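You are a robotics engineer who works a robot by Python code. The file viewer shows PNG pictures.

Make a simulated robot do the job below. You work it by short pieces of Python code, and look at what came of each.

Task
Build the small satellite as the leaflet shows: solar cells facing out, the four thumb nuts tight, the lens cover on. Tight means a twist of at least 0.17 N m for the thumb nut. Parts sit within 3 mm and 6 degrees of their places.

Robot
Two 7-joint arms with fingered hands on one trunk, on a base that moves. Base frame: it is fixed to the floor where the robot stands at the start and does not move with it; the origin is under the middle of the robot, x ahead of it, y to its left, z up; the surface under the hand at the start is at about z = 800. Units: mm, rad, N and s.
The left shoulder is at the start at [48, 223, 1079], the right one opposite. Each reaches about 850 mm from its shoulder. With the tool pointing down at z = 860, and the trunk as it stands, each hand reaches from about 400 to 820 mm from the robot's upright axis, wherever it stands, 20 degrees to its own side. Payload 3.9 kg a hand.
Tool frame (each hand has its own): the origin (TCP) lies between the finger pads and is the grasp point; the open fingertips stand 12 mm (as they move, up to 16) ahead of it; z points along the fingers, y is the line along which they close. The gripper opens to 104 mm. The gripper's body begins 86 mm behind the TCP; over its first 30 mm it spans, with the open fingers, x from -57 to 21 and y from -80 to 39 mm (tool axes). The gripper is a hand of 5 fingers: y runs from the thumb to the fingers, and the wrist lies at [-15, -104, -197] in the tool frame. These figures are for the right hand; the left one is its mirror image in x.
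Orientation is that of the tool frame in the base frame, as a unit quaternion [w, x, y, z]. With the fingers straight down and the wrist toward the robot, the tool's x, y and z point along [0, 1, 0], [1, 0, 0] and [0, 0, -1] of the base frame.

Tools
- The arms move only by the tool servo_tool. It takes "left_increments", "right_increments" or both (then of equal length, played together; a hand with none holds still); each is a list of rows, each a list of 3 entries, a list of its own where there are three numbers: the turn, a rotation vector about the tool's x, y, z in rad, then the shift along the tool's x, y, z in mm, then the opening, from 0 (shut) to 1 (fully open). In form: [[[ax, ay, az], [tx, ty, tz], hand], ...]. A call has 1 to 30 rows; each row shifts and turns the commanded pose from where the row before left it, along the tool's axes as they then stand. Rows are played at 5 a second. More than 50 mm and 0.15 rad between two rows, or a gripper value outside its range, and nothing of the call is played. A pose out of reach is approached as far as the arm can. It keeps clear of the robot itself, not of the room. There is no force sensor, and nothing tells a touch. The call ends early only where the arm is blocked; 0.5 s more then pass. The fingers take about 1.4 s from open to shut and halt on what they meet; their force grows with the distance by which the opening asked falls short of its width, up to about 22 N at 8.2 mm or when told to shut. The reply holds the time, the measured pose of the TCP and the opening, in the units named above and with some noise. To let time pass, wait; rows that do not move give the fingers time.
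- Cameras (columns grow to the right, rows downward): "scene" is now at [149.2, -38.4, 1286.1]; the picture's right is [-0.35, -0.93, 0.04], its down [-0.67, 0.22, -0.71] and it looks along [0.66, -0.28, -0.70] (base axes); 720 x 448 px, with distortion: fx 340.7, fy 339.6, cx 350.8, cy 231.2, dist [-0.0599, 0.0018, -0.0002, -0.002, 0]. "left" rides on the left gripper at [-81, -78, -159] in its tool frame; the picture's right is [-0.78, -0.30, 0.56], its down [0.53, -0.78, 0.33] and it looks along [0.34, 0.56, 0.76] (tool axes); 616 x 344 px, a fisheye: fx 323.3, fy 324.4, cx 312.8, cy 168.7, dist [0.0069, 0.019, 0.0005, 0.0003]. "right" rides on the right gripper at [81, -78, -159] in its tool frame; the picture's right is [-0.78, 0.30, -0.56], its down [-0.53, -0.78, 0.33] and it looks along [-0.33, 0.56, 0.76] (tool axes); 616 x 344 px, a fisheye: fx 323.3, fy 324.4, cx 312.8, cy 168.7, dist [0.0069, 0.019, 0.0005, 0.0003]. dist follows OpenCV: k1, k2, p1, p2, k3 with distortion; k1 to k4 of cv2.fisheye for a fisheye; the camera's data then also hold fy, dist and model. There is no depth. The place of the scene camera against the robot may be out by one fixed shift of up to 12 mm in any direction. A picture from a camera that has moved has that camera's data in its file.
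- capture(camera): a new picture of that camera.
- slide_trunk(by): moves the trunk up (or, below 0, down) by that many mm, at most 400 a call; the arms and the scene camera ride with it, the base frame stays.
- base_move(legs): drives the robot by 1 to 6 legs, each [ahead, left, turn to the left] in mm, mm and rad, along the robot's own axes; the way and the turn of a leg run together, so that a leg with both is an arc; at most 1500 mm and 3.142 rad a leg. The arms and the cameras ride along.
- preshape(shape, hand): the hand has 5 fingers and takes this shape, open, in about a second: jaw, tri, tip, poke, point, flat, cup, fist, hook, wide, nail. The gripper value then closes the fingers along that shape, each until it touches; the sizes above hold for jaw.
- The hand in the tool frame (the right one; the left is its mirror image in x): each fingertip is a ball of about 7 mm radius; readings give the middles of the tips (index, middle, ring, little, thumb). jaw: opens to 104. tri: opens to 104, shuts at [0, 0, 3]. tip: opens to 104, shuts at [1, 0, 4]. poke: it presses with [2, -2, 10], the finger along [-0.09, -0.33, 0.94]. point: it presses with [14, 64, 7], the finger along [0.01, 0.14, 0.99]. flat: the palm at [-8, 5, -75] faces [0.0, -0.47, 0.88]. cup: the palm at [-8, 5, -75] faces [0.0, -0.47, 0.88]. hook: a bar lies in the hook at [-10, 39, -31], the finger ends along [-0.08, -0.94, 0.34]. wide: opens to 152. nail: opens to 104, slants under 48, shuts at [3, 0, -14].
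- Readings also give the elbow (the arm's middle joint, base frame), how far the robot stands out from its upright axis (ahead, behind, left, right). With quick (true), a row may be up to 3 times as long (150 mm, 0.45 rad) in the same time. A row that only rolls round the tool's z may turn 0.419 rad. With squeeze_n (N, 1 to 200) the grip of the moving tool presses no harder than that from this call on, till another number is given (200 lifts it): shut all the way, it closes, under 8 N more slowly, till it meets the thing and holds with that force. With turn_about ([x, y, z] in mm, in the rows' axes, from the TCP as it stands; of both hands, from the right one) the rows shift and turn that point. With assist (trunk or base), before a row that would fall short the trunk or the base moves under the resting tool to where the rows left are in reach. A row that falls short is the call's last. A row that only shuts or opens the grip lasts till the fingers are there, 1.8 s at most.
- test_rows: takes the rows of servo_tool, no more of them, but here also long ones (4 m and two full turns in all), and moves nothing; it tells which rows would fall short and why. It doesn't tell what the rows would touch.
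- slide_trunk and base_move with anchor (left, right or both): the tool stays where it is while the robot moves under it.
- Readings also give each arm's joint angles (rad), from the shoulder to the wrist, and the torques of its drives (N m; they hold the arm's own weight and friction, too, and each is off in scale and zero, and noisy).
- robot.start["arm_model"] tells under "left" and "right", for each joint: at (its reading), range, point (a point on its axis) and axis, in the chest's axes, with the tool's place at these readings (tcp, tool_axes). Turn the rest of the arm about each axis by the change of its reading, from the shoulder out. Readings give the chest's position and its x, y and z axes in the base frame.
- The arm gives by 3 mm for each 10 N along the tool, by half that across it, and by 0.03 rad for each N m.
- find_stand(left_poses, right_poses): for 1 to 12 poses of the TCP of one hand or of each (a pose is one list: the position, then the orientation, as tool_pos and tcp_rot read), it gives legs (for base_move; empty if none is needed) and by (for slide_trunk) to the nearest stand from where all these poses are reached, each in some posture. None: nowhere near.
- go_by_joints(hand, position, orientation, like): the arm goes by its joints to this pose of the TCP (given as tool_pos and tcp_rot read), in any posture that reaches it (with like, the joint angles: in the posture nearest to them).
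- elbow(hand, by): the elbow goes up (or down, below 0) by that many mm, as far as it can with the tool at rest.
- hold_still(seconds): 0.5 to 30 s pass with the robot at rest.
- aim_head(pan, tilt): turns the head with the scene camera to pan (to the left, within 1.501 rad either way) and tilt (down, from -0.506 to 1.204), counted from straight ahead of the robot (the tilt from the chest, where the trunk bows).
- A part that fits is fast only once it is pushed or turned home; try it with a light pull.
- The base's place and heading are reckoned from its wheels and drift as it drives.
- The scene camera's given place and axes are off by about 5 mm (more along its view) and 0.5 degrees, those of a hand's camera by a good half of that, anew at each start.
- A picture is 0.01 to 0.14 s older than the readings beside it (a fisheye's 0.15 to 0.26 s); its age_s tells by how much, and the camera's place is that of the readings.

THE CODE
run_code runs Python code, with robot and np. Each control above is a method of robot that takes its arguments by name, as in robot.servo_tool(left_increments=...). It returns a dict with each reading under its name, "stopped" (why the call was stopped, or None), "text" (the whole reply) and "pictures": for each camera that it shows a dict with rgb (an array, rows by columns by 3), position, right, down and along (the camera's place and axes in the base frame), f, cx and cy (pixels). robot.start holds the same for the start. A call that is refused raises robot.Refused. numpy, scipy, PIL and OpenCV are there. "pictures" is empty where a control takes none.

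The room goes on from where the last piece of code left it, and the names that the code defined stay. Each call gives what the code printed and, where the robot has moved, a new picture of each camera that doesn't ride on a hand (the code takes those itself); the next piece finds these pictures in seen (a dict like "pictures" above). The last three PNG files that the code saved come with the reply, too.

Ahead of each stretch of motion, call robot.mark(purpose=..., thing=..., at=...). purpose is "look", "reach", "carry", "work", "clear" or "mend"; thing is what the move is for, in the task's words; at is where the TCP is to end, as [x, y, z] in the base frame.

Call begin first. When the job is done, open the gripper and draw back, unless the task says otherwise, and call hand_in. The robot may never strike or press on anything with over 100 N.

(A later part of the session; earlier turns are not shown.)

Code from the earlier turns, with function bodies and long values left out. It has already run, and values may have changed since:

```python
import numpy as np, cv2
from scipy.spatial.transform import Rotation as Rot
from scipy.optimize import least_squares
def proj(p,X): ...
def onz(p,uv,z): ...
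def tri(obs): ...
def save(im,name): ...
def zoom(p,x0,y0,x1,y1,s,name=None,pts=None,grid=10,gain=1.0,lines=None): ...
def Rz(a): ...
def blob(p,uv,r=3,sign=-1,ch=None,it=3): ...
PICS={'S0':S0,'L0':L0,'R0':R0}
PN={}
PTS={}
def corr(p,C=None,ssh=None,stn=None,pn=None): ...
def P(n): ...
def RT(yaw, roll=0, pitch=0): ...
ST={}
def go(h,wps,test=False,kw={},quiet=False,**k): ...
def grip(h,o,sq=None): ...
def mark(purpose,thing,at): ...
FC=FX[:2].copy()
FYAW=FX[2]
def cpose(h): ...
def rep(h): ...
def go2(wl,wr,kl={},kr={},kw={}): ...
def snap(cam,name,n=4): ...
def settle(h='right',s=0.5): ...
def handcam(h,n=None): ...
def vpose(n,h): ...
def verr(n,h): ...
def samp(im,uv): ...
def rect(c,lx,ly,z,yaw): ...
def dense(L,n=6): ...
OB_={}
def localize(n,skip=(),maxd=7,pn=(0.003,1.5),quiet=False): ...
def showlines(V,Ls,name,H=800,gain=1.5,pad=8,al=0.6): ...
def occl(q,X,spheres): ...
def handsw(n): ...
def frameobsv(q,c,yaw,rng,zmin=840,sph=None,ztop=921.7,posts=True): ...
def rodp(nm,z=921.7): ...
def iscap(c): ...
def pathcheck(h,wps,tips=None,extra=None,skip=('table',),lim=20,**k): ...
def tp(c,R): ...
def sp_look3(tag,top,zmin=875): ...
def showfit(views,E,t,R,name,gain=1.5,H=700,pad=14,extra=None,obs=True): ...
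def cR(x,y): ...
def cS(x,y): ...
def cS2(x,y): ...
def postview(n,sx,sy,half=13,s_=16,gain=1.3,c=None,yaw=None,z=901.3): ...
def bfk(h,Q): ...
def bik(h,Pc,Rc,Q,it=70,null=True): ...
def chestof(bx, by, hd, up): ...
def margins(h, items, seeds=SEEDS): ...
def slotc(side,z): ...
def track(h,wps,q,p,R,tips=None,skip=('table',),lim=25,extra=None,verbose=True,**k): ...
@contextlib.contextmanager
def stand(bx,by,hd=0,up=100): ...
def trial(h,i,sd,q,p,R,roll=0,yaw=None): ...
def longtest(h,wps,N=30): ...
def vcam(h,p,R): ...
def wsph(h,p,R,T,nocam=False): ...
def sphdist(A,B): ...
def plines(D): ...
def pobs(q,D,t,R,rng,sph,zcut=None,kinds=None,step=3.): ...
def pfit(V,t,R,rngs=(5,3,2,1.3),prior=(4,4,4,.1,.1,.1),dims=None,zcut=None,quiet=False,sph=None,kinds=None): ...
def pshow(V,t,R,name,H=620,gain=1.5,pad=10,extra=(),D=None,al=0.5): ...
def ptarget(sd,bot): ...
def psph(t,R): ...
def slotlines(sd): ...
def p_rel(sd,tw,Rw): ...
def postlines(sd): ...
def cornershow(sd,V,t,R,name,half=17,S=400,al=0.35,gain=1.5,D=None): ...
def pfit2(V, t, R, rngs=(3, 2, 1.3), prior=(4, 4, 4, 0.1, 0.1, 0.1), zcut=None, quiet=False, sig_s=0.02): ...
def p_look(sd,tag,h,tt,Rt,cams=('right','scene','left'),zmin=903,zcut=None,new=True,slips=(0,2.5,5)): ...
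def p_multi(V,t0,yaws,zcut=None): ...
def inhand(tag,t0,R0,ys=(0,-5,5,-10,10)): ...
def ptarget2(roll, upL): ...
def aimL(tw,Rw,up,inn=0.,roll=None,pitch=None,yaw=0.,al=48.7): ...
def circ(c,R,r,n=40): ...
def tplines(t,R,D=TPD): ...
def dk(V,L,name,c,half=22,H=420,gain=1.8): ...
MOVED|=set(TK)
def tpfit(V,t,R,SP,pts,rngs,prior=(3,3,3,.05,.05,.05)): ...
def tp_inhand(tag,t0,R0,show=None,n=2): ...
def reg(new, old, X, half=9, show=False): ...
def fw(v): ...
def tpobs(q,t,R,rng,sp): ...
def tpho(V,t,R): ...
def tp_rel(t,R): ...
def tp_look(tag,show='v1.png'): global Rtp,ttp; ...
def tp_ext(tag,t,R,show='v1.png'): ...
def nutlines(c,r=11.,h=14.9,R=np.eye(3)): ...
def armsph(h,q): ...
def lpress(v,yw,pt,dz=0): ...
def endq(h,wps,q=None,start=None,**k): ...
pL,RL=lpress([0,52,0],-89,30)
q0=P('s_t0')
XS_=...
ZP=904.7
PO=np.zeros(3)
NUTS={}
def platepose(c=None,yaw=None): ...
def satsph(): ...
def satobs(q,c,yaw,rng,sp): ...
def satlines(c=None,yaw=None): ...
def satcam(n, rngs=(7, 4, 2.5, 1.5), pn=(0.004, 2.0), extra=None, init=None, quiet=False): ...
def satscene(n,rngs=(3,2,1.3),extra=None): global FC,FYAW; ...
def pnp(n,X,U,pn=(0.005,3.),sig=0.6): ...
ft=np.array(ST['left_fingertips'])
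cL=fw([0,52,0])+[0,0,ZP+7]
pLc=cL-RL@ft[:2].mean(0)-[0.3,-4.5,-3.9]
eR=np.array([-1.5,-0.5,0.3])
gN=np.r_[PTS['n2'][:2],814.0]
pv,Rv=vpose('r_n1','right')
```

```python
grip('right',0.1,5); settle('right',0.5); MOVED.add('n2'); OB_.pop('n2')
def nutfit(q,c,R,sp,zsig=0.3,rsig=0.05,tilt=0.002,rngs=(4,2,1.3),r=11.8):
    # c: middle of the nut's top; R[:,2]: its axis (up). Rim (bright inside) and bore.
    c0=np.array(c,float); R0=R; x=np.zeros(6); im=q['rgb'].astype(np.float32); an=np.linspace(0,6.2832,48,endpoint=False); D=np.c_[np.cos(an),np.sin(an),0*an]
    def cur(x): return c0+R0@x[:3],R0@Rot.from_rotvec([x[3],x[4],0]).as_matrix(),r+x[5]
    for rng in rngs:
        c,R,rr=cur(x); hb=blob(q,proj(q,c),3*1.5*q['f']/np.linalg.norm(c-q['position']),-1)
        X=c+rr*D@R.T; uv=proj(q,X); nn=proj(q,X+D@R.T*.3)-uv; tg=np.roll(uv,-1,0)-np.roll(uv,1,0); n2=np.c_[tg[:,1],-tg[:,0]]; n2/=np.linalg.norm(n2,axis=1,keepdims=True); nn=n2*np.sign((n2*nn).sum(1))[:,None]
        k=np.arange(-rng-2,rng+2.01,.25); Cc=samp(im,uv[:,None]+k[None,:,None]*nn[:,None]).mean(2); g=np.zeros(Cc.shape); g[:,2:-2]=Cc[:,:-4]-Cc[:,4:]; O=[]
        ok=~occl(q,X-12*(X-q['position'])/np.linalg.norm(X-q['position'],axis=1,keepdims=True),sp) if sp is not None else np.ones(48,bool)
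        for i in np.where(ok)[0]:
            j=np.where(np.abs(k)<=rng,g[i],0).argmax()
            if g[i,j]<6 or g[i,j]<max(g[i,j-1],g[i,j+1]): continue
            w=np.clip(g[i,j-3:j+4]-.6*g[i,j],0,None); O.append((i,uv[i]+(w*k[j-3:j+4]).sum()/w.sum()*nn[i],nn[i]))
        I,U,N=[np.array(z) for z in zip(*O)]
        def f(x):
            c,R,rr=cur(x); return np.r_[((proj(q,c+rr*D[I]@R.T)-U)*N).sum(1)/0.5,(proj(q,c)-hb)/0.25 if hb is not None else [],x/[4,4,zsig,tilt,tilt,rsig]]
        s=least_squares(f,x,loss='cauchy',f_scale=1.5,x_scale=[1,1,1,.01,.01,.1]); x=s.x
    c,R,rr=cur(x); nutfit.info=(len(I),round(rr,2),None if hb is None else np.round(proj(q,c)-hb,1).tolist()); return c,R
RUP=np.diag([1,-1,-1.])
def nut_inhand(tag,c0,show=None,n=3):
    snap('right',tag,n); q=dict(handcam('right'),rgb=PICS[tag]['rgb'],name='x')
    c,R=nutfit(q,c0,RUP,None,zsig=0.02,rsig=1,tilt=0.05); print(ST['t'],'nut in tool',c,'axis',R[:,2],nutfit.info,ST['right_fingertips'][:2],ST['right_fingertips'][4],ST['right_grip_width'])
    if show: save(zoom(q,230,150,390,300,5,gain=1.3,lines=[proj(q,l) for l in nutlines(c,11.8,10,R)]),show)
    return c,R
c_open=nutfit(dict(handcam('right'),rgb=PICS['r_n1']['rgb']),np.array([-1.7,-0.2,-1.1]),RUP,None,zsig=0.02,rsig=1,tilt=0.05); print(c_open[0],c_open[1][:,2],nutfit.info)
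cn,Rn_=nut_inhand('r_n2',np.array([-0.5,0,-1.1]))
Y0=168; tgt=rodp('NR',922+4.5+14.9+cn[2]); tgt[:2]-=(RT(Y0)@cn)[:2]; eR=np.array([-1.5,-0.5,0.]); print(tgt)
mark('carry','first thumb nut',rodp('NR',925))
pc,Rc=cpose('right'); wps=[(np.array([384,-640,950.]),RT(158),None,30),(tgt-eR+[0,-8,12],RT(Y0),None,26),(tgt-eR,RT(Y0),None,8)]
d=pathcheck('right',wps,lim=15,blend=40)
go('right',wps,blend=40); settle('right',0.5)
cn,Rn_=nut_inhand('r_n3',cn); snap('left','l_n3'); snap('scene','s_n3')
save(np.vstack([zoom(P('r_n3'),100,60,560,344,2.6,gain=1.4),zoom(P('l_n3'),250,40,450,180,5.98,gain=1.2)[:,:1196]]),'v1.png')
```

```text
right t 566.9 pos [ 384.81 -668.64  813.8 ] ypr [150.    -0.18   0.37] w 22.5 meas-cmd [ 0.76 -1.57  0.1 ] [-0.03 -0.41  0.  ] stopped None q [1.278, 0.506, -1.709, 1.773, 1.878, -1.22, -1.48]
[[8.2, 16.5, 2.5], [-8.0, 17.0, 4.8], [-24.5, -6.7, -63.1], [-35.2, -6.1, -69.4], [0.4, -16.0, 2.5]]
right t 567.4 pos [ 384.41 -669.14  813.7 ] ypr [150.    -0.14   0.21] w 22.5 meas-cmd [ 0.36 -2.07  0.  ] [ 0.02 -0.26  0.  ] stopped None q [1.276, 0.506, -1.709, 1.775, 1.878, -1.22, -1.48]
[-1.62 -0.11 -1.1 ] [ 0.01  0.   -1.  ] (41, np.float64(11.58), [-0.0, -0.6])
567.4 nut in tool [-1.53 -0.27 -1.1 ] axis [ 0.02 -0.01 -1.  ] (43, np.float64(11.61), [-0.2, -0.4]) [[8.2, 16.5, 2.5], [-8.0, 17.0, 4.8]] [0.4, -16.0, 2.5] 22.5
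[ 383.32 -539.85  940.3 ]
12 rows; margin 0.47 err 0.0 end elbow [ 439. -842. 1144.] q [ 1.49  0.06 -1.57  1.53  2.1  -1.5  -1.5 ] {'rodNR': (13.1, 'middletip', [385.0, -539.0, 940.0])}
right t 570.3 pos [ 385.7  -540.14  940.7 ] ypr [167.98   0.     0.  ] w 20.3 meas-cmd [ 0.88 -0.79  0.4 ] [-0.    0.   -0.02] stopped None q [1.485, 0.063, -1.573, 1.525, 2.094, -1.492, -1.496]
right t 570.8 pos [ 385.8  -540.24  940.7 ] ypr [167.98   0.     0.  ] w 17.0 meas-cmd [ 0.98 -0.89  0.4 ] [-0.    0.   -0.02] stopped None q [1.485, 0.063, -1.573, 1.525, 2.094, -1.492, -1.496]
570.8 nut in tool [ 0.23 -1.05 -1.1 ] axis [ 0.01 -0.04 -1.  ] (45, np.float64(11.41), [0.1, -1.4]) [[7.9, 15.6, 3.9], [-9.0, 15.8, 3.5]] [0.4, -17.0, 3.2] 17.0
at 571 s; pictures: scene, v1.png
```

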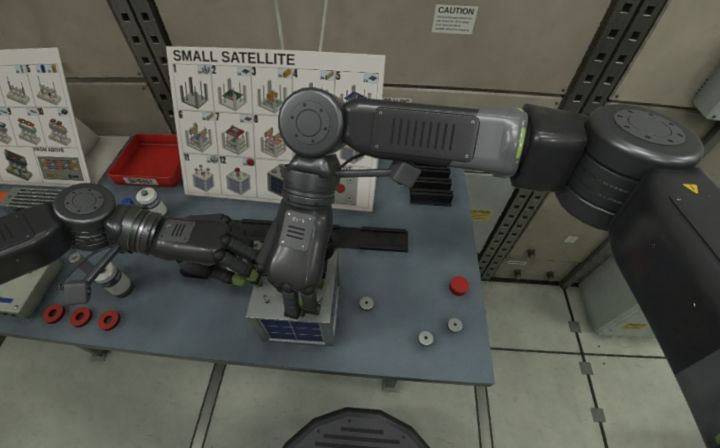

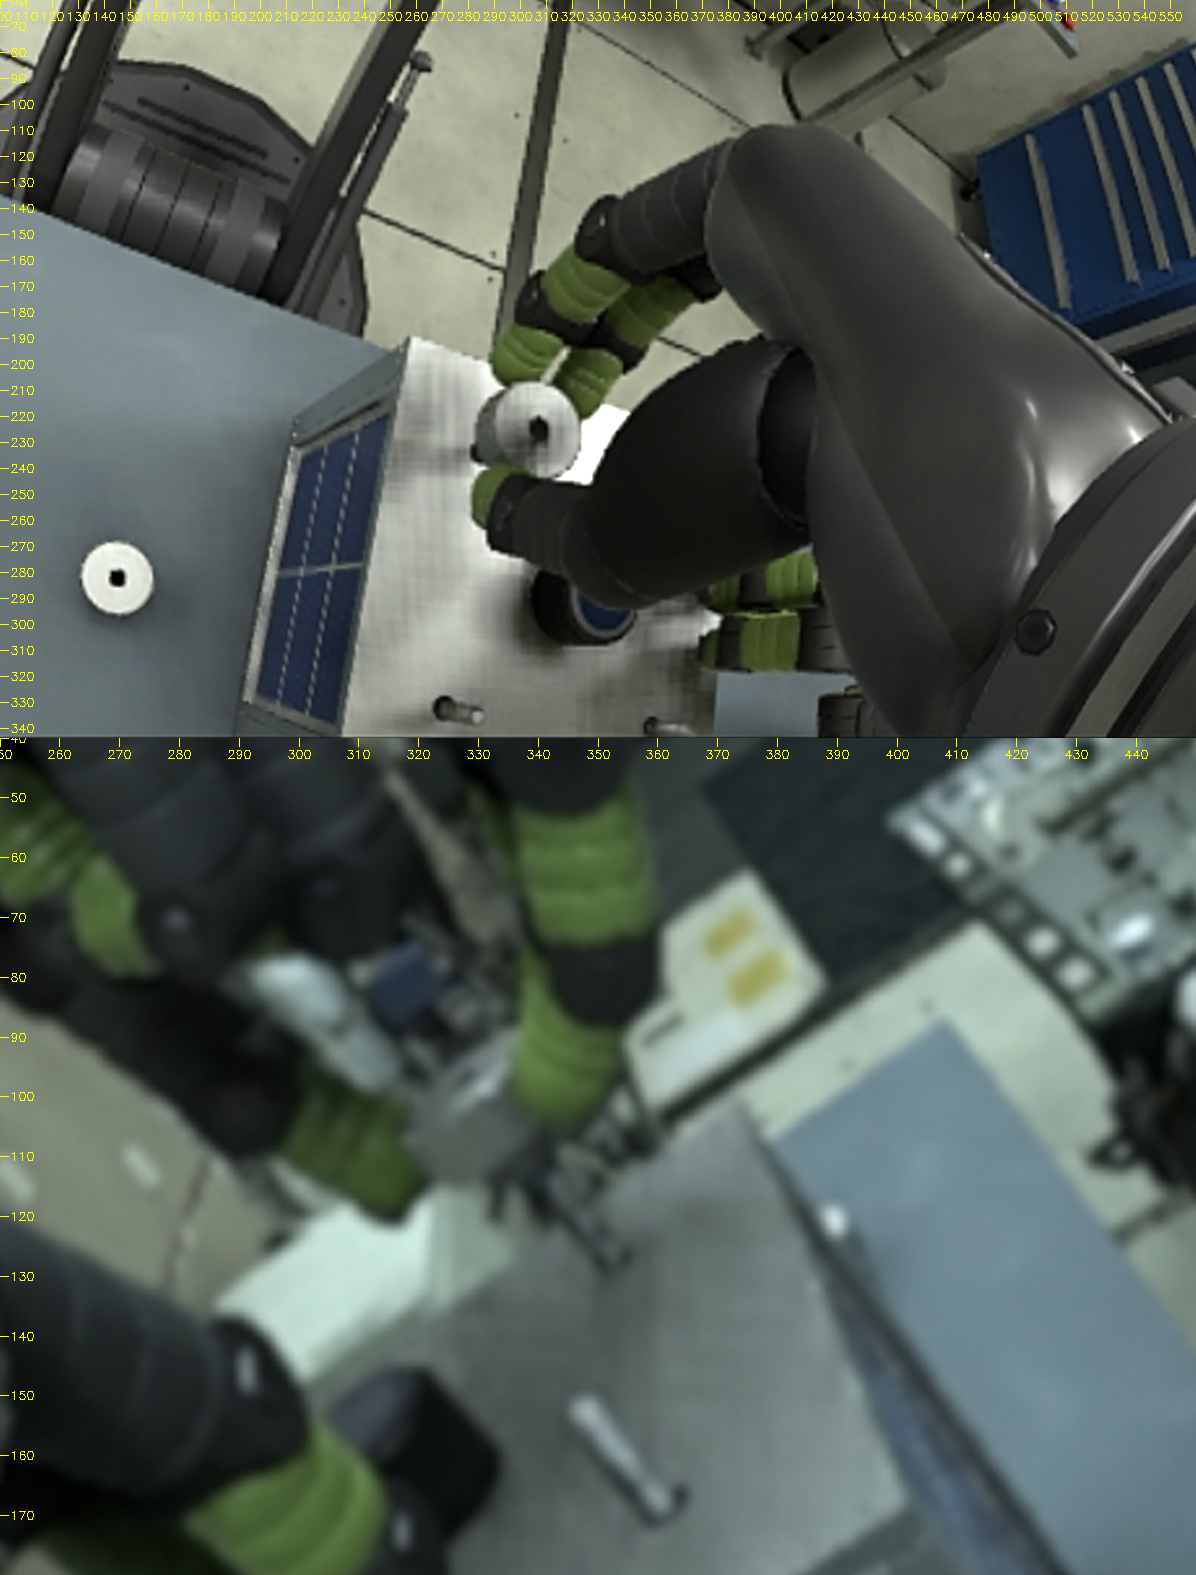

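```python
rep('right'); print(cpose('right')[0])
q=dict(handcam('right'),rgb=PICS['r_n3']['rgb'],name='x')
c1,R1=nutfit(q,cn,RUP,None,zsig=3,rsig=0.01,tilt=0.1,r=11.6); print(c1,R1[:,2],nutfit.info)
q2=dict(handcam('right'),rgb=PICS['r_n2']['rgb'],name='x')
a1=zoom(q2,270,185,350,265,9,gain=1.2,lines=[proj(q2,l) for l in nutlines(np.array([-1.53,-0.27,-1.1]),11.6,10,RUP)]); a2=zoom(q,270,185,350,265,9,gain=1.3,lines=[proj(q,l) for l in nutlines(c1,11.6,10,R1)])
save(np.hstack([a1,a2]),'v2.png')
pv,Rv=cpose('right'); hold=np.array([np.r_[pv+Rv@cn-[0,0,5],14]])
satscene('s_n3'); satcam('r_n3',rngs=(4,2.5,1.5),extra=hold,pn=(0.003,1.5)); verr('r_n3','right')
reg('l_n3','l_n1',[fw([-60,60,ZP]),fw([-34,34,912]),fw([34,34,912]),fw([0,56,868]),fw([0,56,840]),fw([-43,56,868]),fw([-43,56,812]),fw([-43,56,896]),fw([43,56,812]),PTS['tube2']],9,True)
pv,Rv=vpose('r_n3','right')
for c_,R_ in((cn,Rn_),(c1,R1)): print('nut bottom - rod tip',pv+Rv@(c_-R_[:,2]*14.9)-rodp('NR',922))
L=satlines()+nutlines(pv+Rv@cn,11.6,10,Rv@Rn_)
showlines([P('r_n3')],L,'v1.png',H=900,al=0.4,gain=1.3)
dk([P('l_n3')],L,'v3.png',rodp('NR',925),half=30,H=800,gain=1.6);
```

```text
right t 570.8 pos [ 385.8  -540.24  940.7 ] ypr [167.98   0.     0.  ] w 17.0 meas-cmd [ 0.98 -0.89  0.4 ] [-0.    0.   -0.02] stopped None q [1.485, 0.063, -1.573, 1.525, 2.094, -1.492, -1.496]
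[ 384.82 -539.35  940.3 ]
[-1.    0.16  1.32] [ 0.01 -0.04 -1.  ] (45, np.float64(11.6), [0.1, -1.4])
s_n3 patches 8 shift [0.82 0.53] res 0.08 
box [ 417.03 -503.76    0.89] moved [-0.32  0.1  -0.04] n 129 good 107
r_n3 n 68 good 69 pn [ 1.6  -0.61  1.1  -2.56  1.16 -2.93]
vision [ 383.02 -540.88  936.36] [167.99  -0.12   0.  ] vis-cmd [-1.81 -1.53 -3.94] [ 0.12 -0.03 -0.01]
l_n3 patches 8 shift [ 1.03 -0.21] res 0.11 [[1.1, -0.2], [1.0, -0.2], [1.0, -0.2], [1.2, -0.4], [1.1, -0.3], [1.2, -0.5], [0.2, -0.0], [0.3, 0.1]]
nut bottom - rod tip [-0.08 -2.68  0.58]
nut bottom - rod tip [-1.03 -1.27 -1.85]
at 571 s; pictures: v2.png, v1.png, v3.png
```

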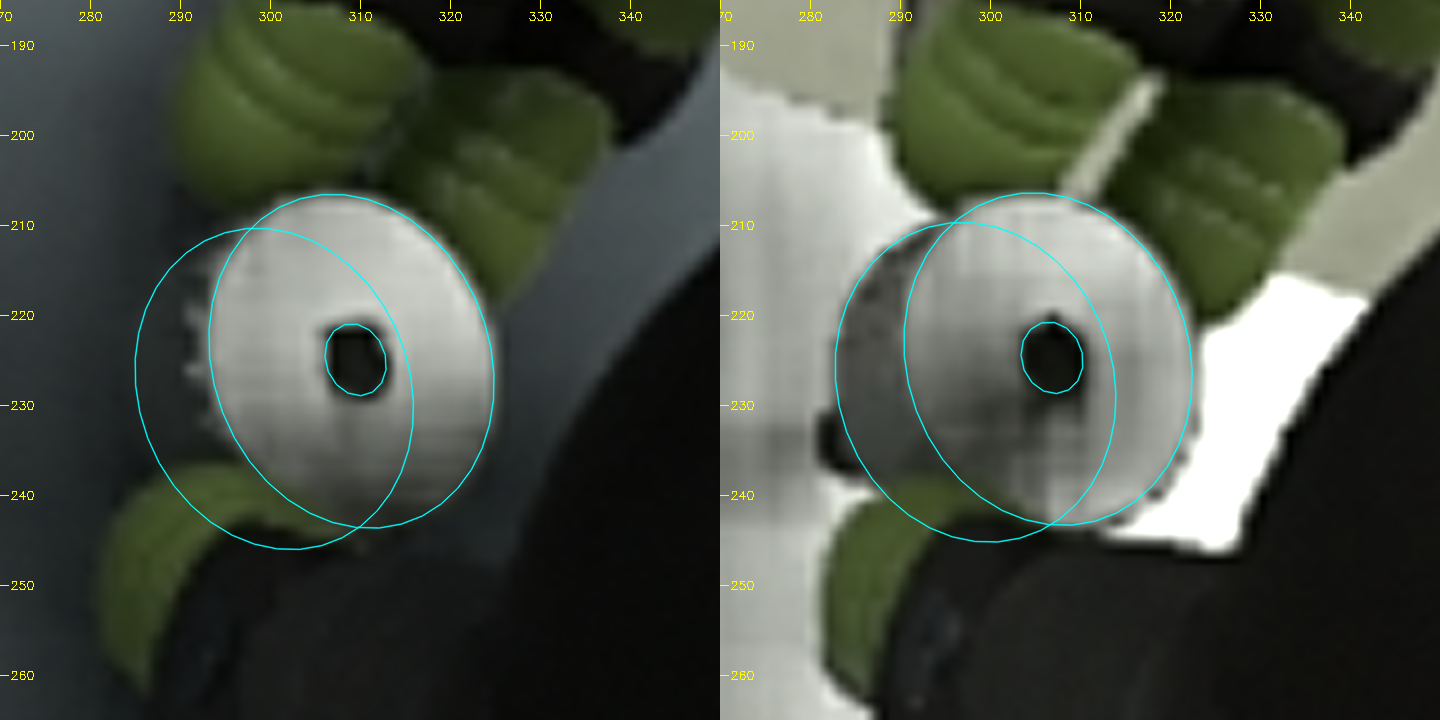

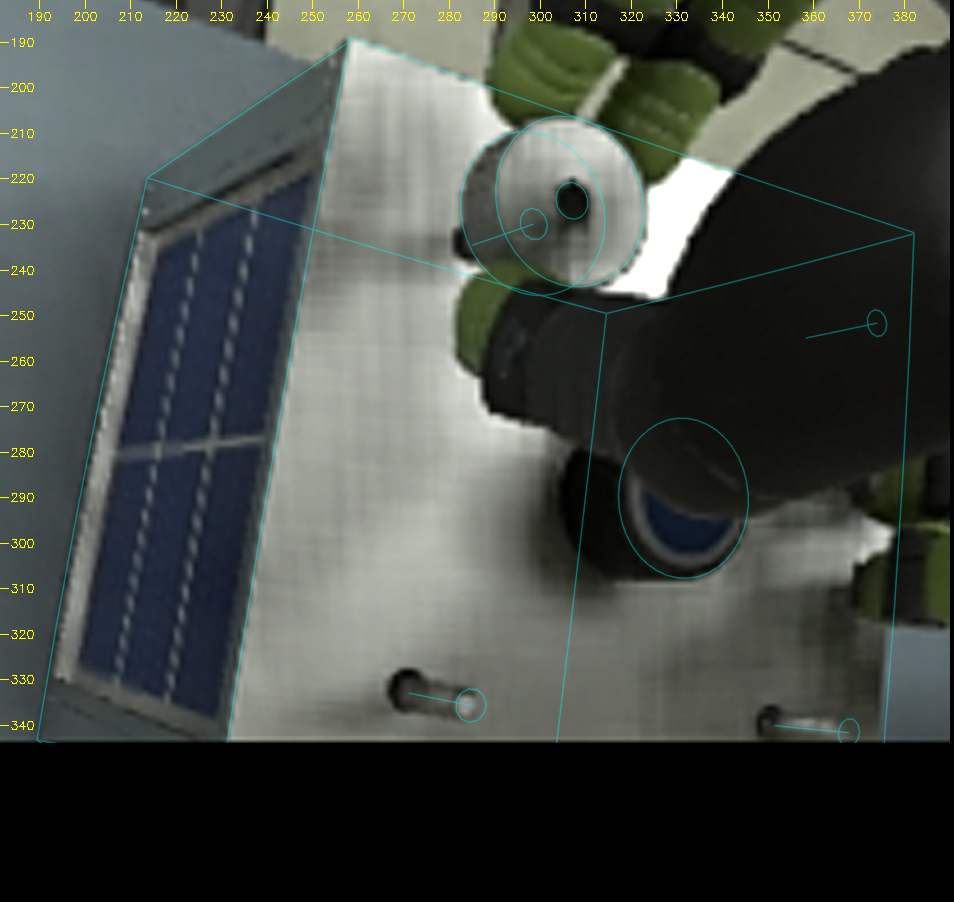

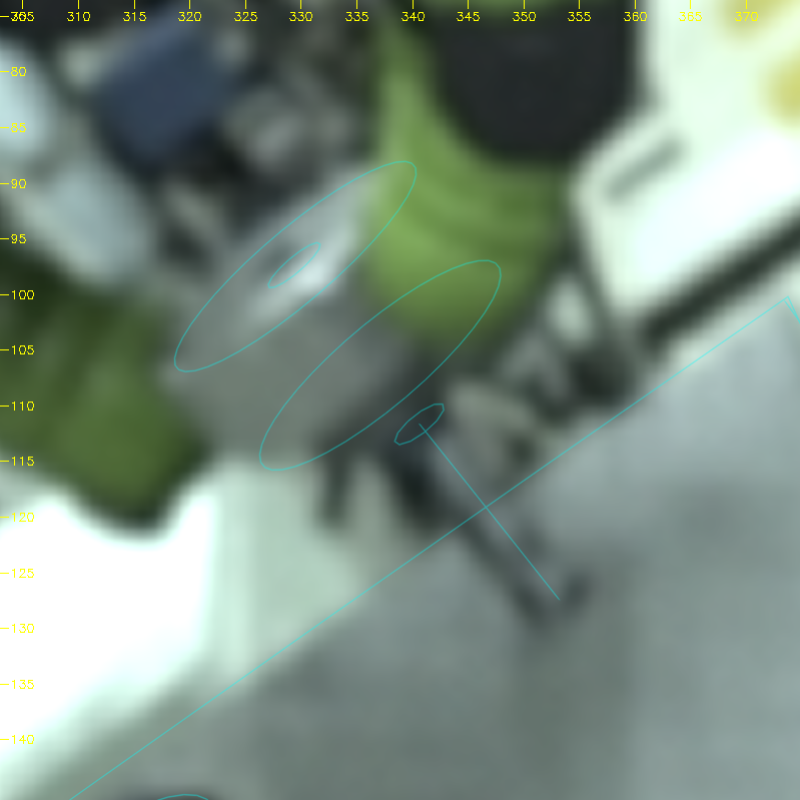

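```python
qr,ql=P('r_n3'),P('l_n3')
ur=proj(dict(handcam('right')),cn); print(ur,ql['position'],qr['position'])
ims=[zoom(ql,310,82,362,134,11,gain=1.7,grid=5)]
for z in(936.5,939.5):
    X=onz(qr,ur,z); print(z,X-rodp('NR',z),proj(ql,X))
    ims.append(zoom(ql,310,82,362,134,11,gain=1.7,grid=5,lines=[proj(ql,l) for l in nutlines(X,11.8,10)+[circ(X-[0,0,14.9],np.eye(3),6),circ(rodp('NR',ZP),np.eye(3),3)]]))
save(np.hstack(ims),'v1.png')
```

```text
[306.85 224.67] [ 333.64 -286.45 1007.18] [ 446.13 -637.54 1098.69]
936.5 [ 0.07 -2.47  0.  ] [330.4   98.16]
939.5 [ 1.22 -4.26  0.  ] [327.06  95.55]
at 571 s; pictures: v1.png
```

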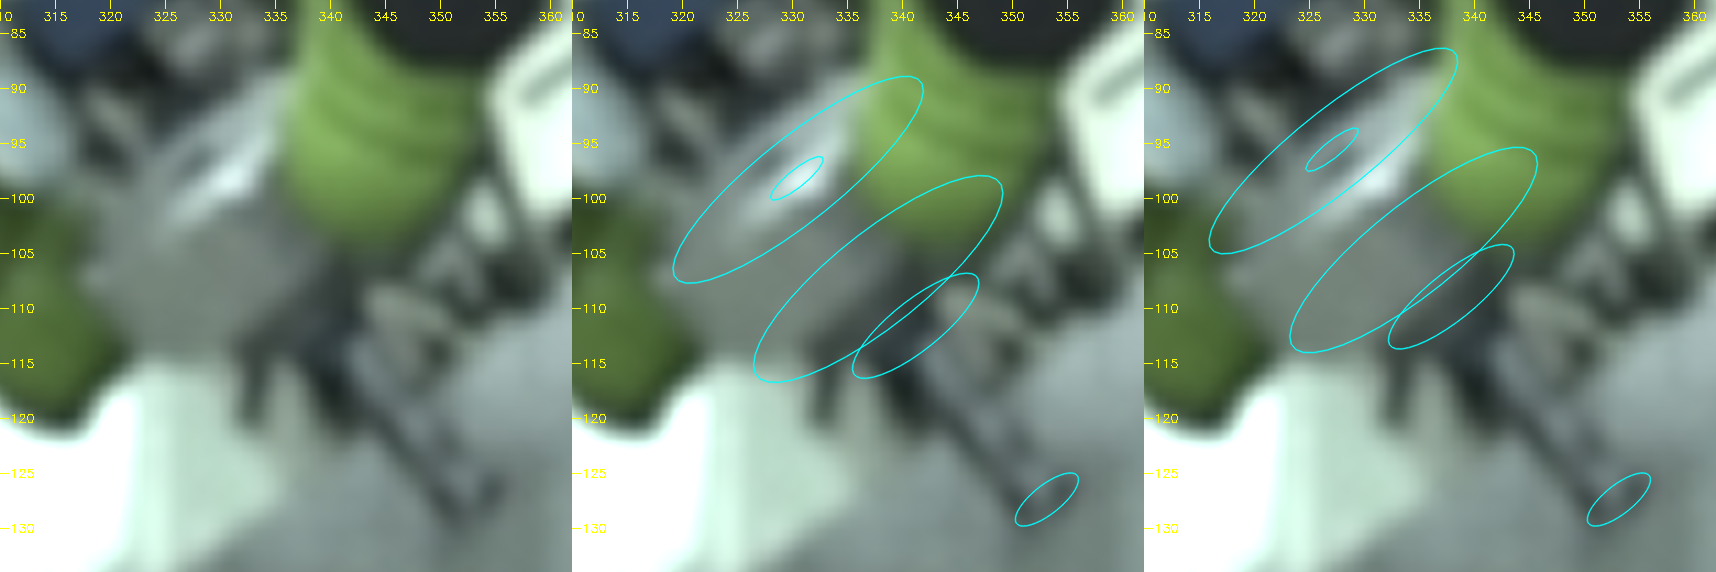

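```python
X,e=tri([(qr,ur),(ql,np.array([327.6,96.8]))]); print(X-rodp('NR',922),e)
pc,Rc=cpose('right'); d=rodp('NR',X[2])-X
go('right',[(pc+d,Rc,None,2)]); settle('right',0.5)
XLA=[fw([-60,60,ZP]),fw([-34,34,912]),fw([34,34,912]),fw([0,56,868]),fw([0,56,840]),fw([-43,56,868]),fw([-43,56,812]),fw([-43,56,896]),fw([43,56,812]),PTS['tube2']]
def nut_look(tag,rod,zg,lref='l_n1',show=True):
    global cn,Rn_
    cn,Rn_=nut_inhand('r_'+tag,cn); snap('left','l_'+tag); snap('scene','s_'+tag)
    pv,Rv=cpose('right'); hold=np.array([np.r_[pv+Rv@cn-[0,0,5],14]])
    satscene('s_'+tag); satcam('r_'+tag,rngs=(4,2.5,1.5),extra=hold,pn=(0.003,1.5)); verr('r_'+tag,'right'); reg('l_'+tag,lref,XLA,9)
    qr,ql=P('r_'+tag),P('l_'+tag); ur=proj(handcam('right'),cn); X=onz(qr,ur,zg); print('at z',zg,'nut - rod',(X-rodp(rod,zg))[:2],'left px',proj(ql,X),'per mm up',onz(qr,ur,zg+1)-X,proj(ql,onz(qr,ur,zg+1))-proj(ql,X))
    if show:
        u=proj(ql,rodp(rod,(zg+ZP)/2)); b=(u[0]-28,u[1]-28,u[0]+28,u[1]+28)
        i1=zoom(ql,*b,10,gain=1.7,grid=5); i2=zoom(ql,*b,10,gain=1.7,grid=5,lines=[proj(ql,l) for l in nutlines(X,11.8,10)+[circ(rodp(rod,ZP),np.eye(3),3),np.array([rodp(rod,ZP),rodp(rod,zg)])]])
        i3=zoom(qr,240,165,380,305,4,gain=1.3,lines=[proj(qr,l) for l in satlines()])
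        save(np.hstack([cv2.resize(i,(560,560)) for i in(i1,i2,i3)]),'v1.png')
    return qr,ql,ur
qr,ql,ur=nut_look('n4','NR',X[2])
```

```text
[ 1.15 -3.68 16.59] [[-0.02, 0.45], [0.2, -0.26]]
right t 572.0 pos [ 384.1  -538.34  940.3 ] ypr [167.98   0.     0.  ] w 16.8 meas-cmd [ 0.43 -2.67  0.  ] [-0.    0.   -0.02] stopped None q [1.484, 0.054, -1.573, 1.52, 2.093, -1.491, -1.492]
right t 572.5 pos [ 383.9  -538.34  940.4 ] ypr [167.98   0.     0.  ] w 16.8 meas-cmd [ 0.23 -2.67  0.1 ] [-0.    0.   -0.02] stopped None q [1.484, 0.054, -1.573, 1.52, 2.093, -1.491, -1.492]
572.5 nut in tool [ 0.26 -1.32 -1.1 ] axis [ 0.05 -0.01 -1.  ] (47, np.float64(11.32), [-0.0, -0.8]) [[7.9, 15.6, 3.9], [-9.0, 15.8, 3.5]] [0.4, -17.0, 3.2] 16.8
s_n4 patches 8 shift [0.95 0.43] res 0.11 
box [ 417.02 -503.79    0.98] moved [-0.01 -0.03  0.09] n 131 good 96
r_n4 n 68 good 68 pn [ 2.21 -1.02  2.11 -1.16  2.28 -2.78]
vision [ 381.52 -537.65  937.19] [168.08  -0.22   0.08] vis-cmd [-2.15 -1.98 -3.11] [ 0.2  -0.12  0.08]
l_n4 patches 8 shift [0.53 0.18] res 0.11 
at z 938.589906572775 nut - rod [-0.73  0.01] left px [329.31  97.27] per mm up [ 0.38 -0.6   1.  ] [-1.12 -0.88]
at 572 s; pictures: scene, v1.png
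```

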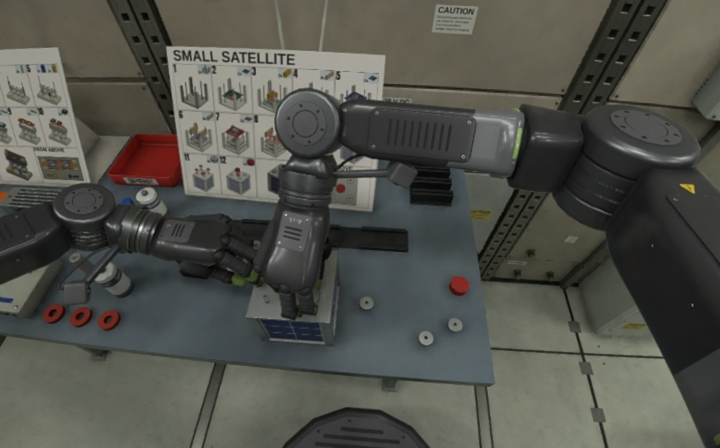

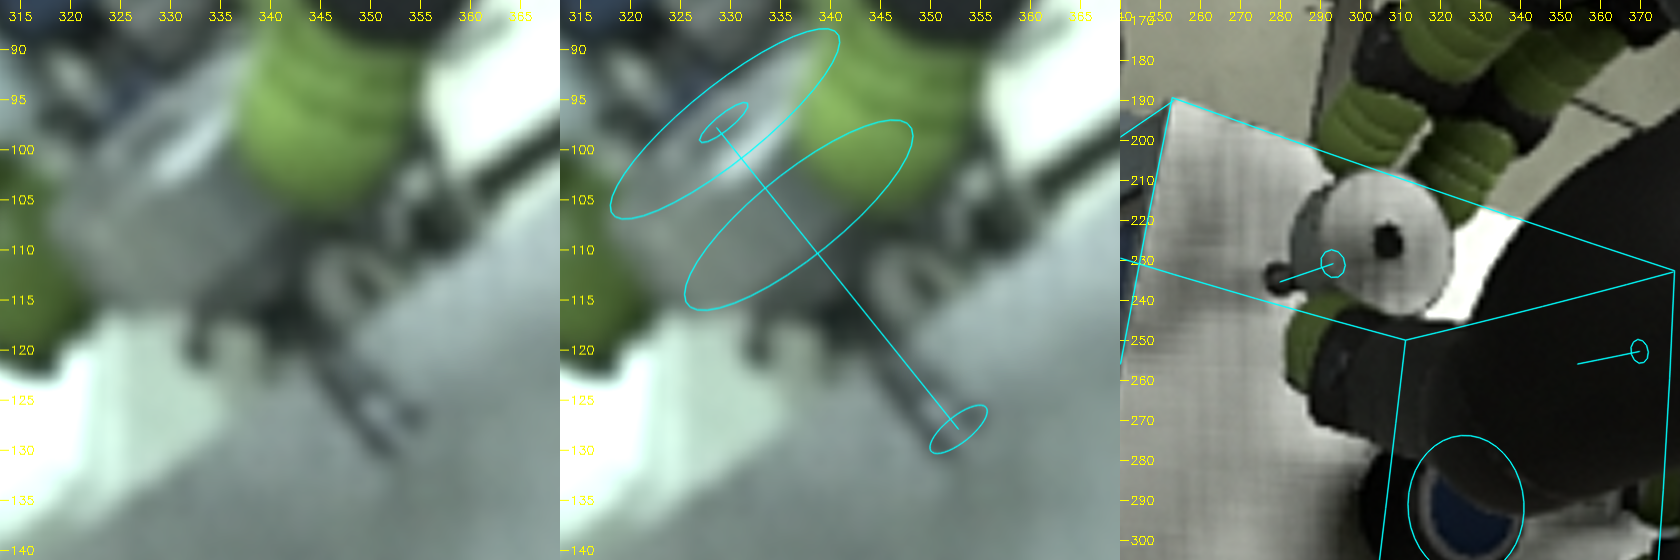

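```python
pc,Rc=cpose('right')
go('right',[(pc+[0.2,0.1,-6],Rc,None,1.5)]); settle('right',0.5)
qr,ql,ur=nut_look('n5','NR',932.3)
```

```text
right t 574.0 pos [ 383.6  -539.04  933.6 ] ypr [167.98   0.     0.  ] w 18.1 meas-cmd [-0.27 -3.47 -0.7 ] [-0.    0.   -0.02] stopped None q [1.471, 0.056, -1.58, 1.52, 2.082, -1.485, -1.496]
right t 574.5 pos [ 383.8  -539.04  933.8 ] ypr [167.98   0.     0.  ] w 18.1 meas-cmd [-0.07 -3.47 -0.5 ] [-0.    0.   -0.02] stopped None q [1.473, 0.056, -1.578, 1.52, 2.082, -1.485, -1.496]
574.5 nut in tool [-0.24 -1.55 -1.1 ] axis [ 0.03 -0.01 -1.  ] (47, np.float64(11.29), [0.1, -0.6]) [[7.6, 14.3, 2.6], [-8.9, 15.1, 3.2]] [-0.8, -16.7, 3.1] 18.1
s_n5 patches 8 shift [0.83 0.52] res 0.11 
box [ 416.93 -503.73    0.96] moved [-0.09  0.06 -0.02] n 129 good 100
r_n5 n 63 good 63 pn [ 3.99 -1.74  0.91  0.12 -1.49 -0.26]
vision [ 382.35 -539.29  932.95] [168.06  -0.2    0.03] vis-cmd [-1.52 -3.73 -1.35] [ 0.19 -0.07  0.06]
l_n5 patches 9 shift [ 0.87 -0.19] res 0.12 
at z 932.3 nut - rod [-0.27 -0.04] left px [333.76 102.62] per mm up [ 0.38 -0.6   1.  ] [-1.12 -0.89]
at 575 s; pictures: scene, v1.png
```

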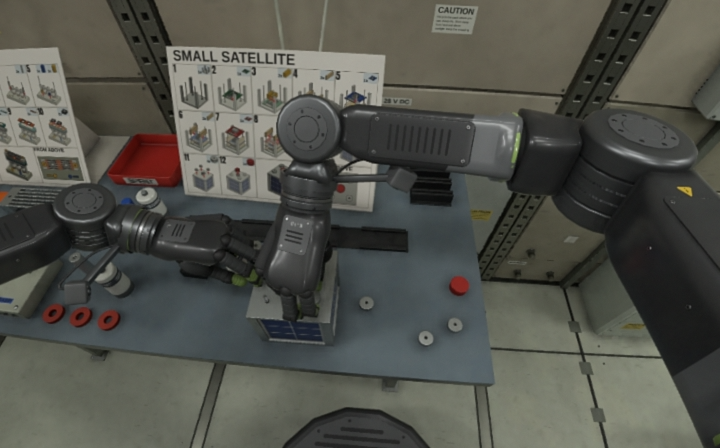

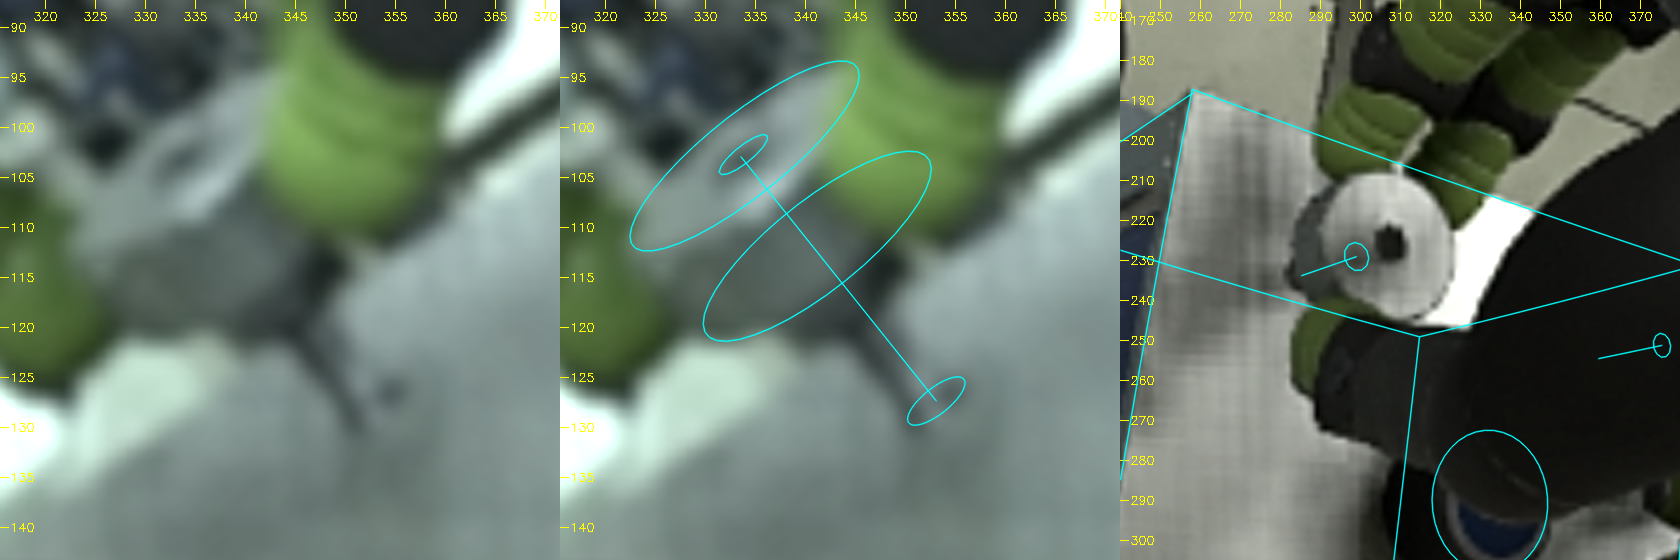

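```python
pc,Rc=cpose('right')
go('right',[(pc+[0,0.3,-9],Rc,None,2)]); settle('right',0.5)
qr,ql,ur=nut_look('n6','NR',923.3)
```

```text
right t 576.8 pos [ 385.   -536.04  925.2 ] ypr [167.98   0.     0.  ] w 16.7 meas-cmd [ 1.13 -0.77 -0.1 ] [-0.    0.   -0.02] stopped None q [1.456, 0.051, -1.588, 1.513, 2.068, -1.478, -1.504]
right t 577.3 pos [ 384.9  -535.94  925.2 ] ypr [167.98   0.     0.  ] w 16.7 meas-cmd [ 1.03 -0.67 -0.1 ] [-0.    0.   -0.02] stopped None q [1.456, 0.051, -1.588, 1.513, 2.068, -1.478, -1.504]
577.3 nut in tool [ 0.76 -2.33 -1.1 ] axis [ 0.02 -0.   -1.  ] (44, np.float64(11.28), [0.2, -0.6]) [[7.6, 14.3, 2.6], [-8.0, 15.3, 3.9]] [-0.5, -18.3, 2.9] 16.7
s_n6 patches 9 shift [0.82 0.57] res 0.10 
box [ 417.12 -503.7     0.94] moved [ 0.19  0.03 -0.02] n 122 good 94
r_n6 n 56 good 55 pn [ 1.34 -1.93  1.97 -0.49 -0.14 -0.46]
vision [ 382.35 -538.02  923.62] [168.05  -0.15   0.08] vis-cmd [-1.52 -2.75 -1.68] [ 0.13 -0.11  0.05]
l_n6 patches 8 shift [0.54 0.21] res 0.09 
at z 923.3 nut - rod [ 0.25 -0.15] left px [339.49 111.84] per mm up [ 0.38 -0.59  1.  ] [-1.11 -0.89]
at 577 s; pictures: scene, v1.png
```

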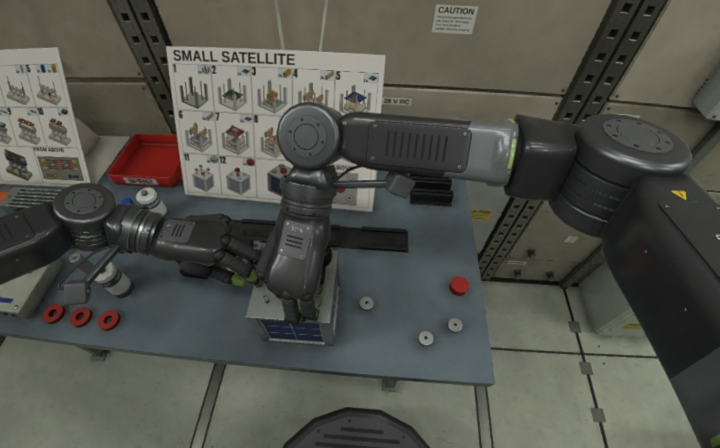

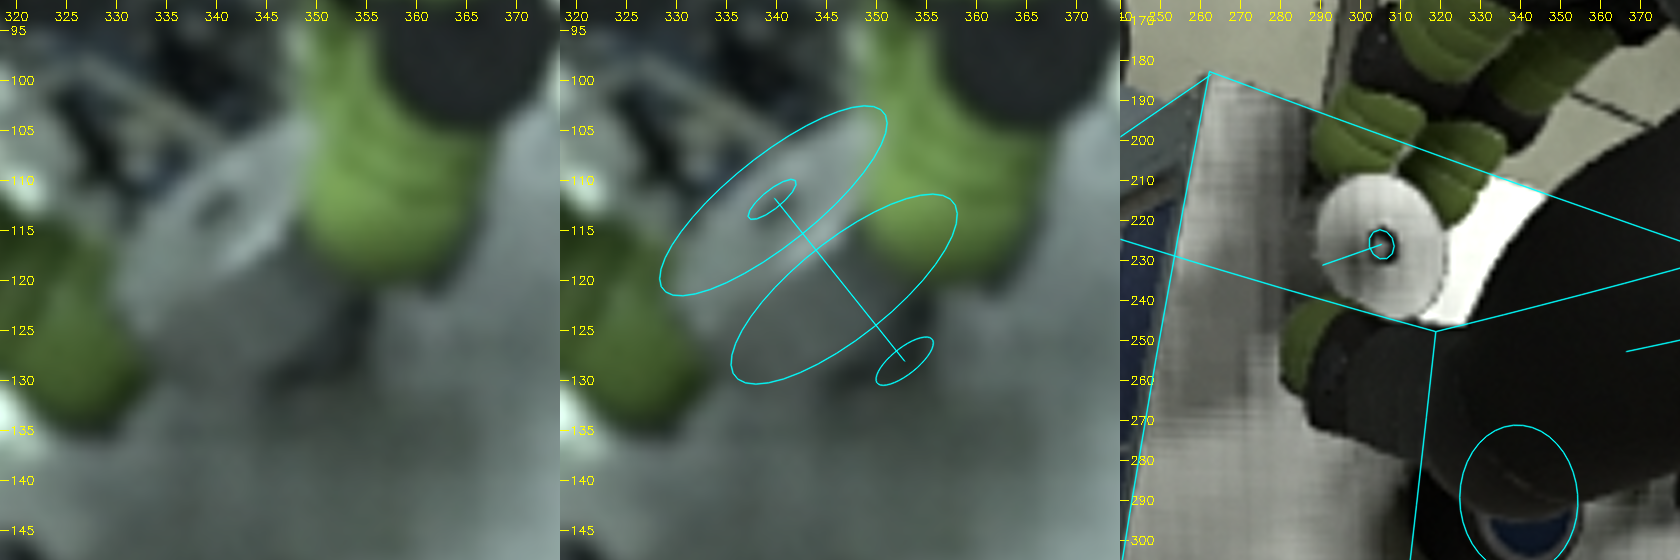

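```python
pc,Rc=cpose('right')
go('right',[(pc+[0,-0.3,-4],Rc,None,1.5)]); settle('right',0.5)
qr,ql,ur=nut_look('n7','NR',920.5)
```

```text
right t 578.5 pos [ 383.2  -536.54  922.7 ] ypr [167.98  -0.09   0.07] w 17.2 meas-cmd [-0.67 -0.97  1.4 ] [ 0.07 -0.09 -0.02] stopped None q [1.454, 0.051, -1.588, 1.511, 2.066, -1.477, -1.508]
right t 579.0 pos [ 383.2  -536.54  922.7 ] ypr [167.98  -0.09   0.07] w 17.2 meas-cmd [-0.67 -0.97  1.4 ] [ 0.07 -0.09 -0.02] stopped None q [1.454, 0.051, -1.588, 1.511, 2.066, -1.477, -1.508]
579.0 nut in tool [ 0.23 -1.84 -1.1 ] axis [ 0.03 -0.01 -1.  ] (46, np.float64(11.31), [-0.1, -0.8]) [[7.6, 14.3, 2.6], [-8.0, 15.3, 3.9]] [-0.5, -18.3, 2.9] 17.2
s_n7 patches 9 shift [0.83 0.55] res 0.07 
box [ 417.24 -503.78    0.94] moved [ 0.12 -0.07  0.  ] n 119 good 93
r_n7 n 59 good 63 pn [ 1.48 -0.35  0.3  -0.37 -0.29  0.8 ]
vision [ 383.15 -538.53  923.63] [168.02  -0.17  -0.02] vis-cmd [-0.72 -2.96  2.33] [ 0.17 -0.02  0.02]
l_n7 patches 8 shift [ 1.05 -0.13] res 0.10 
at z 920.5 nut - rod [-0.51  1.72] left px [342.57 114.3 ] per mm up [ 0.38 -0.6   1.  ] [-1.12 -0.9 ]
at 579 s; pictures: scene, v1.png
```

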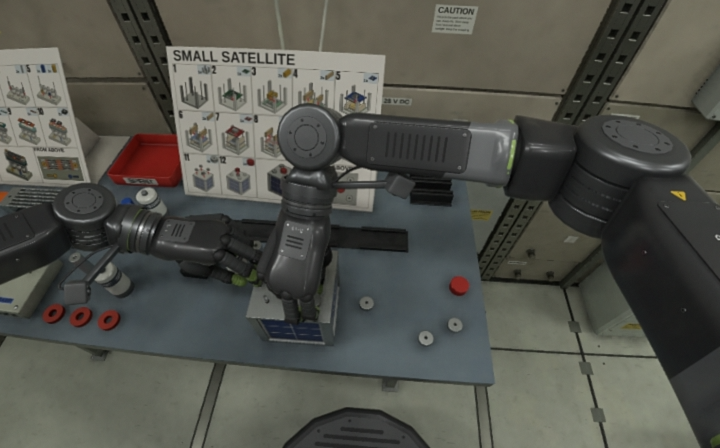

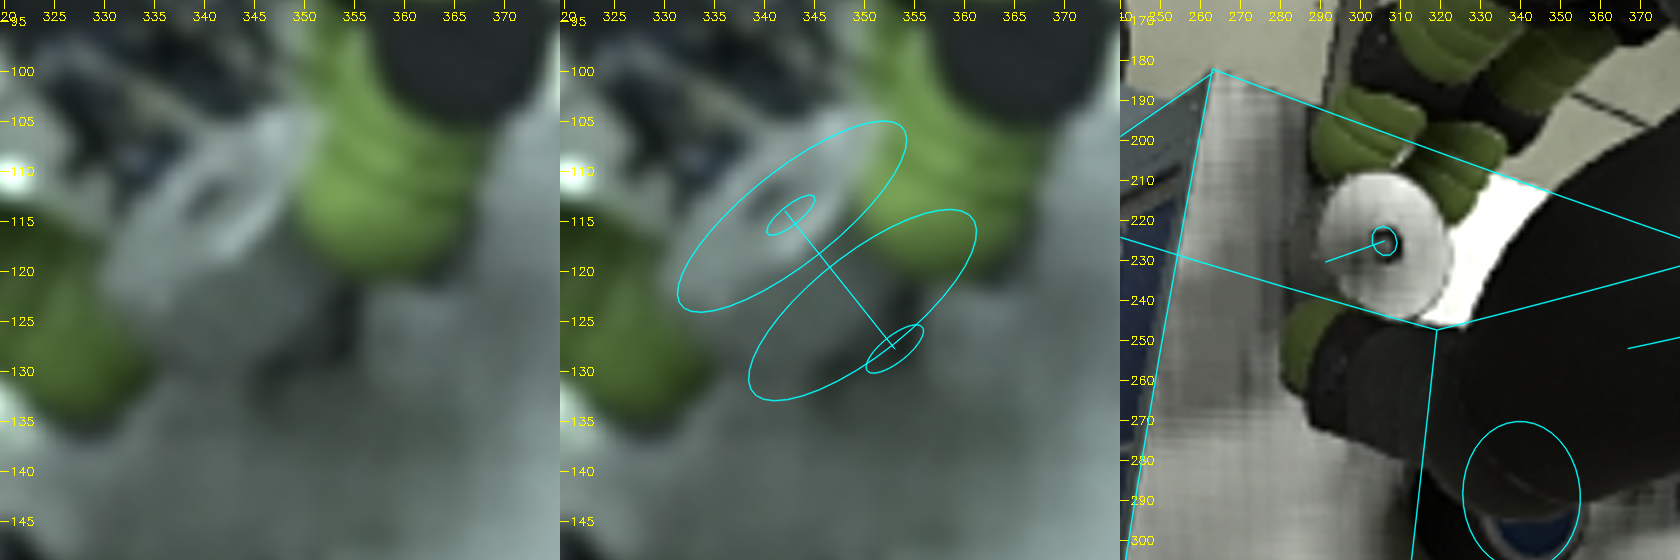

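```python
ET={'NR':{168:(-1.3,-2.7,-1.5),90:(0.6,-1.1,-1.0),0:(1.2,-4.0,-0.5)}}
def eY(rod,y):
    T=ET[rod]; k=sorted(T); return np.array([np.interp(y,k,[T[a][i] for a in k]) for i in range(3)])
CN=np.array([0,-1.2,0.])
def nutcmd(rod,y,z): return rodp(rod,z)-eY(rod,y)-RT(y)@CN
def arc(rod,y0,y1,z0,z1,o0=None,o1=None,st=10):
    n=max(1,int(np.ceil(abs(y1-y0)/st))); return [(nutcmd(rod,y,z),RT(y),None if o1 is None else o1) for y,z in zip(np.linspace(y0,y1,n+1)[1:],np.linspace(z0,z1,n+1)[1:])]
pc,Rc=cpose('right'); print(pc,nutcmd('NR',168,920))
mark('work','first thumb nut (turn it clockwise)',rodp('NR',920))
wps=arc('NR',168,18,920.3,919.3)
pathcheck('right',wps,w=0.14,blend=0,lim=8,skip=('table','rodNR')); longtest('right',wps)
go('right',wps,w=0.14,blend=0,kw={'squeeze_n':8}); settle('right',0.5); rep('left')
qr,ql,ur=nut_look('n8','NR',921.3)
```

```text
[ 383.87 -535.57  921.3 ] [ 383.93 -535.38  921.5 ]
21 rows; margin 0.25 err 0.0 end elbow [ 434. -845. 1108.] q [ 1.39  0.07 -1.65  2.2   0.7  -1.75  1.74] {'sat': (4.3, 'middletip', [384.0, -535.0, 920.0]), 'lens': (2.7, 'middletip', [384.0, -535.0, 920.0])}
every row is in reach
right fingertips at the last pose, as now bent (base frame): [[396.0, -521.0, 915.0], [401.0, -536.0, 914.0], [388.0, -559.0, 982.0], [390.0, -569.0, 987.0], [368.0, -539.0, 915.0]]
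right t 583.6 pos [ 383.7  -536.44  921.9 ] ypr [18.14  0.13 -0.19] w 17.5 meas-cmd [-0.17 -1.9   2.  ] [ 0.19 -0.13  0.14] stopped None q [1.415, 0.073, -1.681, 2.203, 0.71, -1.728, 1.77]
right t 584.1 pos [ 383.8  -536.34  922.  ] ypr [18.14  0.13 -0.19] w 16.9 meas-cmd [-0.07 -1.8   2.1 ] [ 0.19 -0.13  0.14] stopped None q [1.417, 0.072, -1.681, 2.203, 0.71, -1.728, 1.77]
left t 584.1 pos [ 416.8  -432.94  909.1 ] ypr [-88.76   0.61 -30.75] w 18.5 meas-cmd [ 0.07 -2.43  2.65] [-0.74 -0.63  0.24] stopped None q [0.791, 1.325, -1.164, 1.95, 2.548, -0.869, -1.635]
584.1 nut in tool [ 0.14 -0.49 -1.1 ] axis [ 0.02  0.03 -1.  ] (36, np.float64(11.87), [-0.3, 0.5]) [[7.6, 14.4, 4.1], [-9.1, 15.0, 4.2]] [0.9, -15.9, 2.7] 16.9
s_n8 patches 12 shift [0.67 0.64] res 0.05 
box [ 417.76 -504.16   -0.02] moved [ 0.52 -0.39 -0.97] n 35 good 26
r_n8 n 104 good 99 pn [  0.28   2.37 -13.74   1.51   0.73  -1.45]
vision [ 385.1  -538.48  919.74] [17.46  0.35 -0.15] vis-cmd [ 1.23 -3.94 -0.16] [ 0.37 -0.04 -0.54]
l_n8 patches 8 shift [ 1.14 -0.24] res 0.09 
at z 921.3 nut - rod [ 0.56 -0.2 ] left px [341.02 113.47] per mm up [-0.63  0.32  1.  ] [-0.09 -1.18]
at 584 s; pictures: scene, v1.png
```

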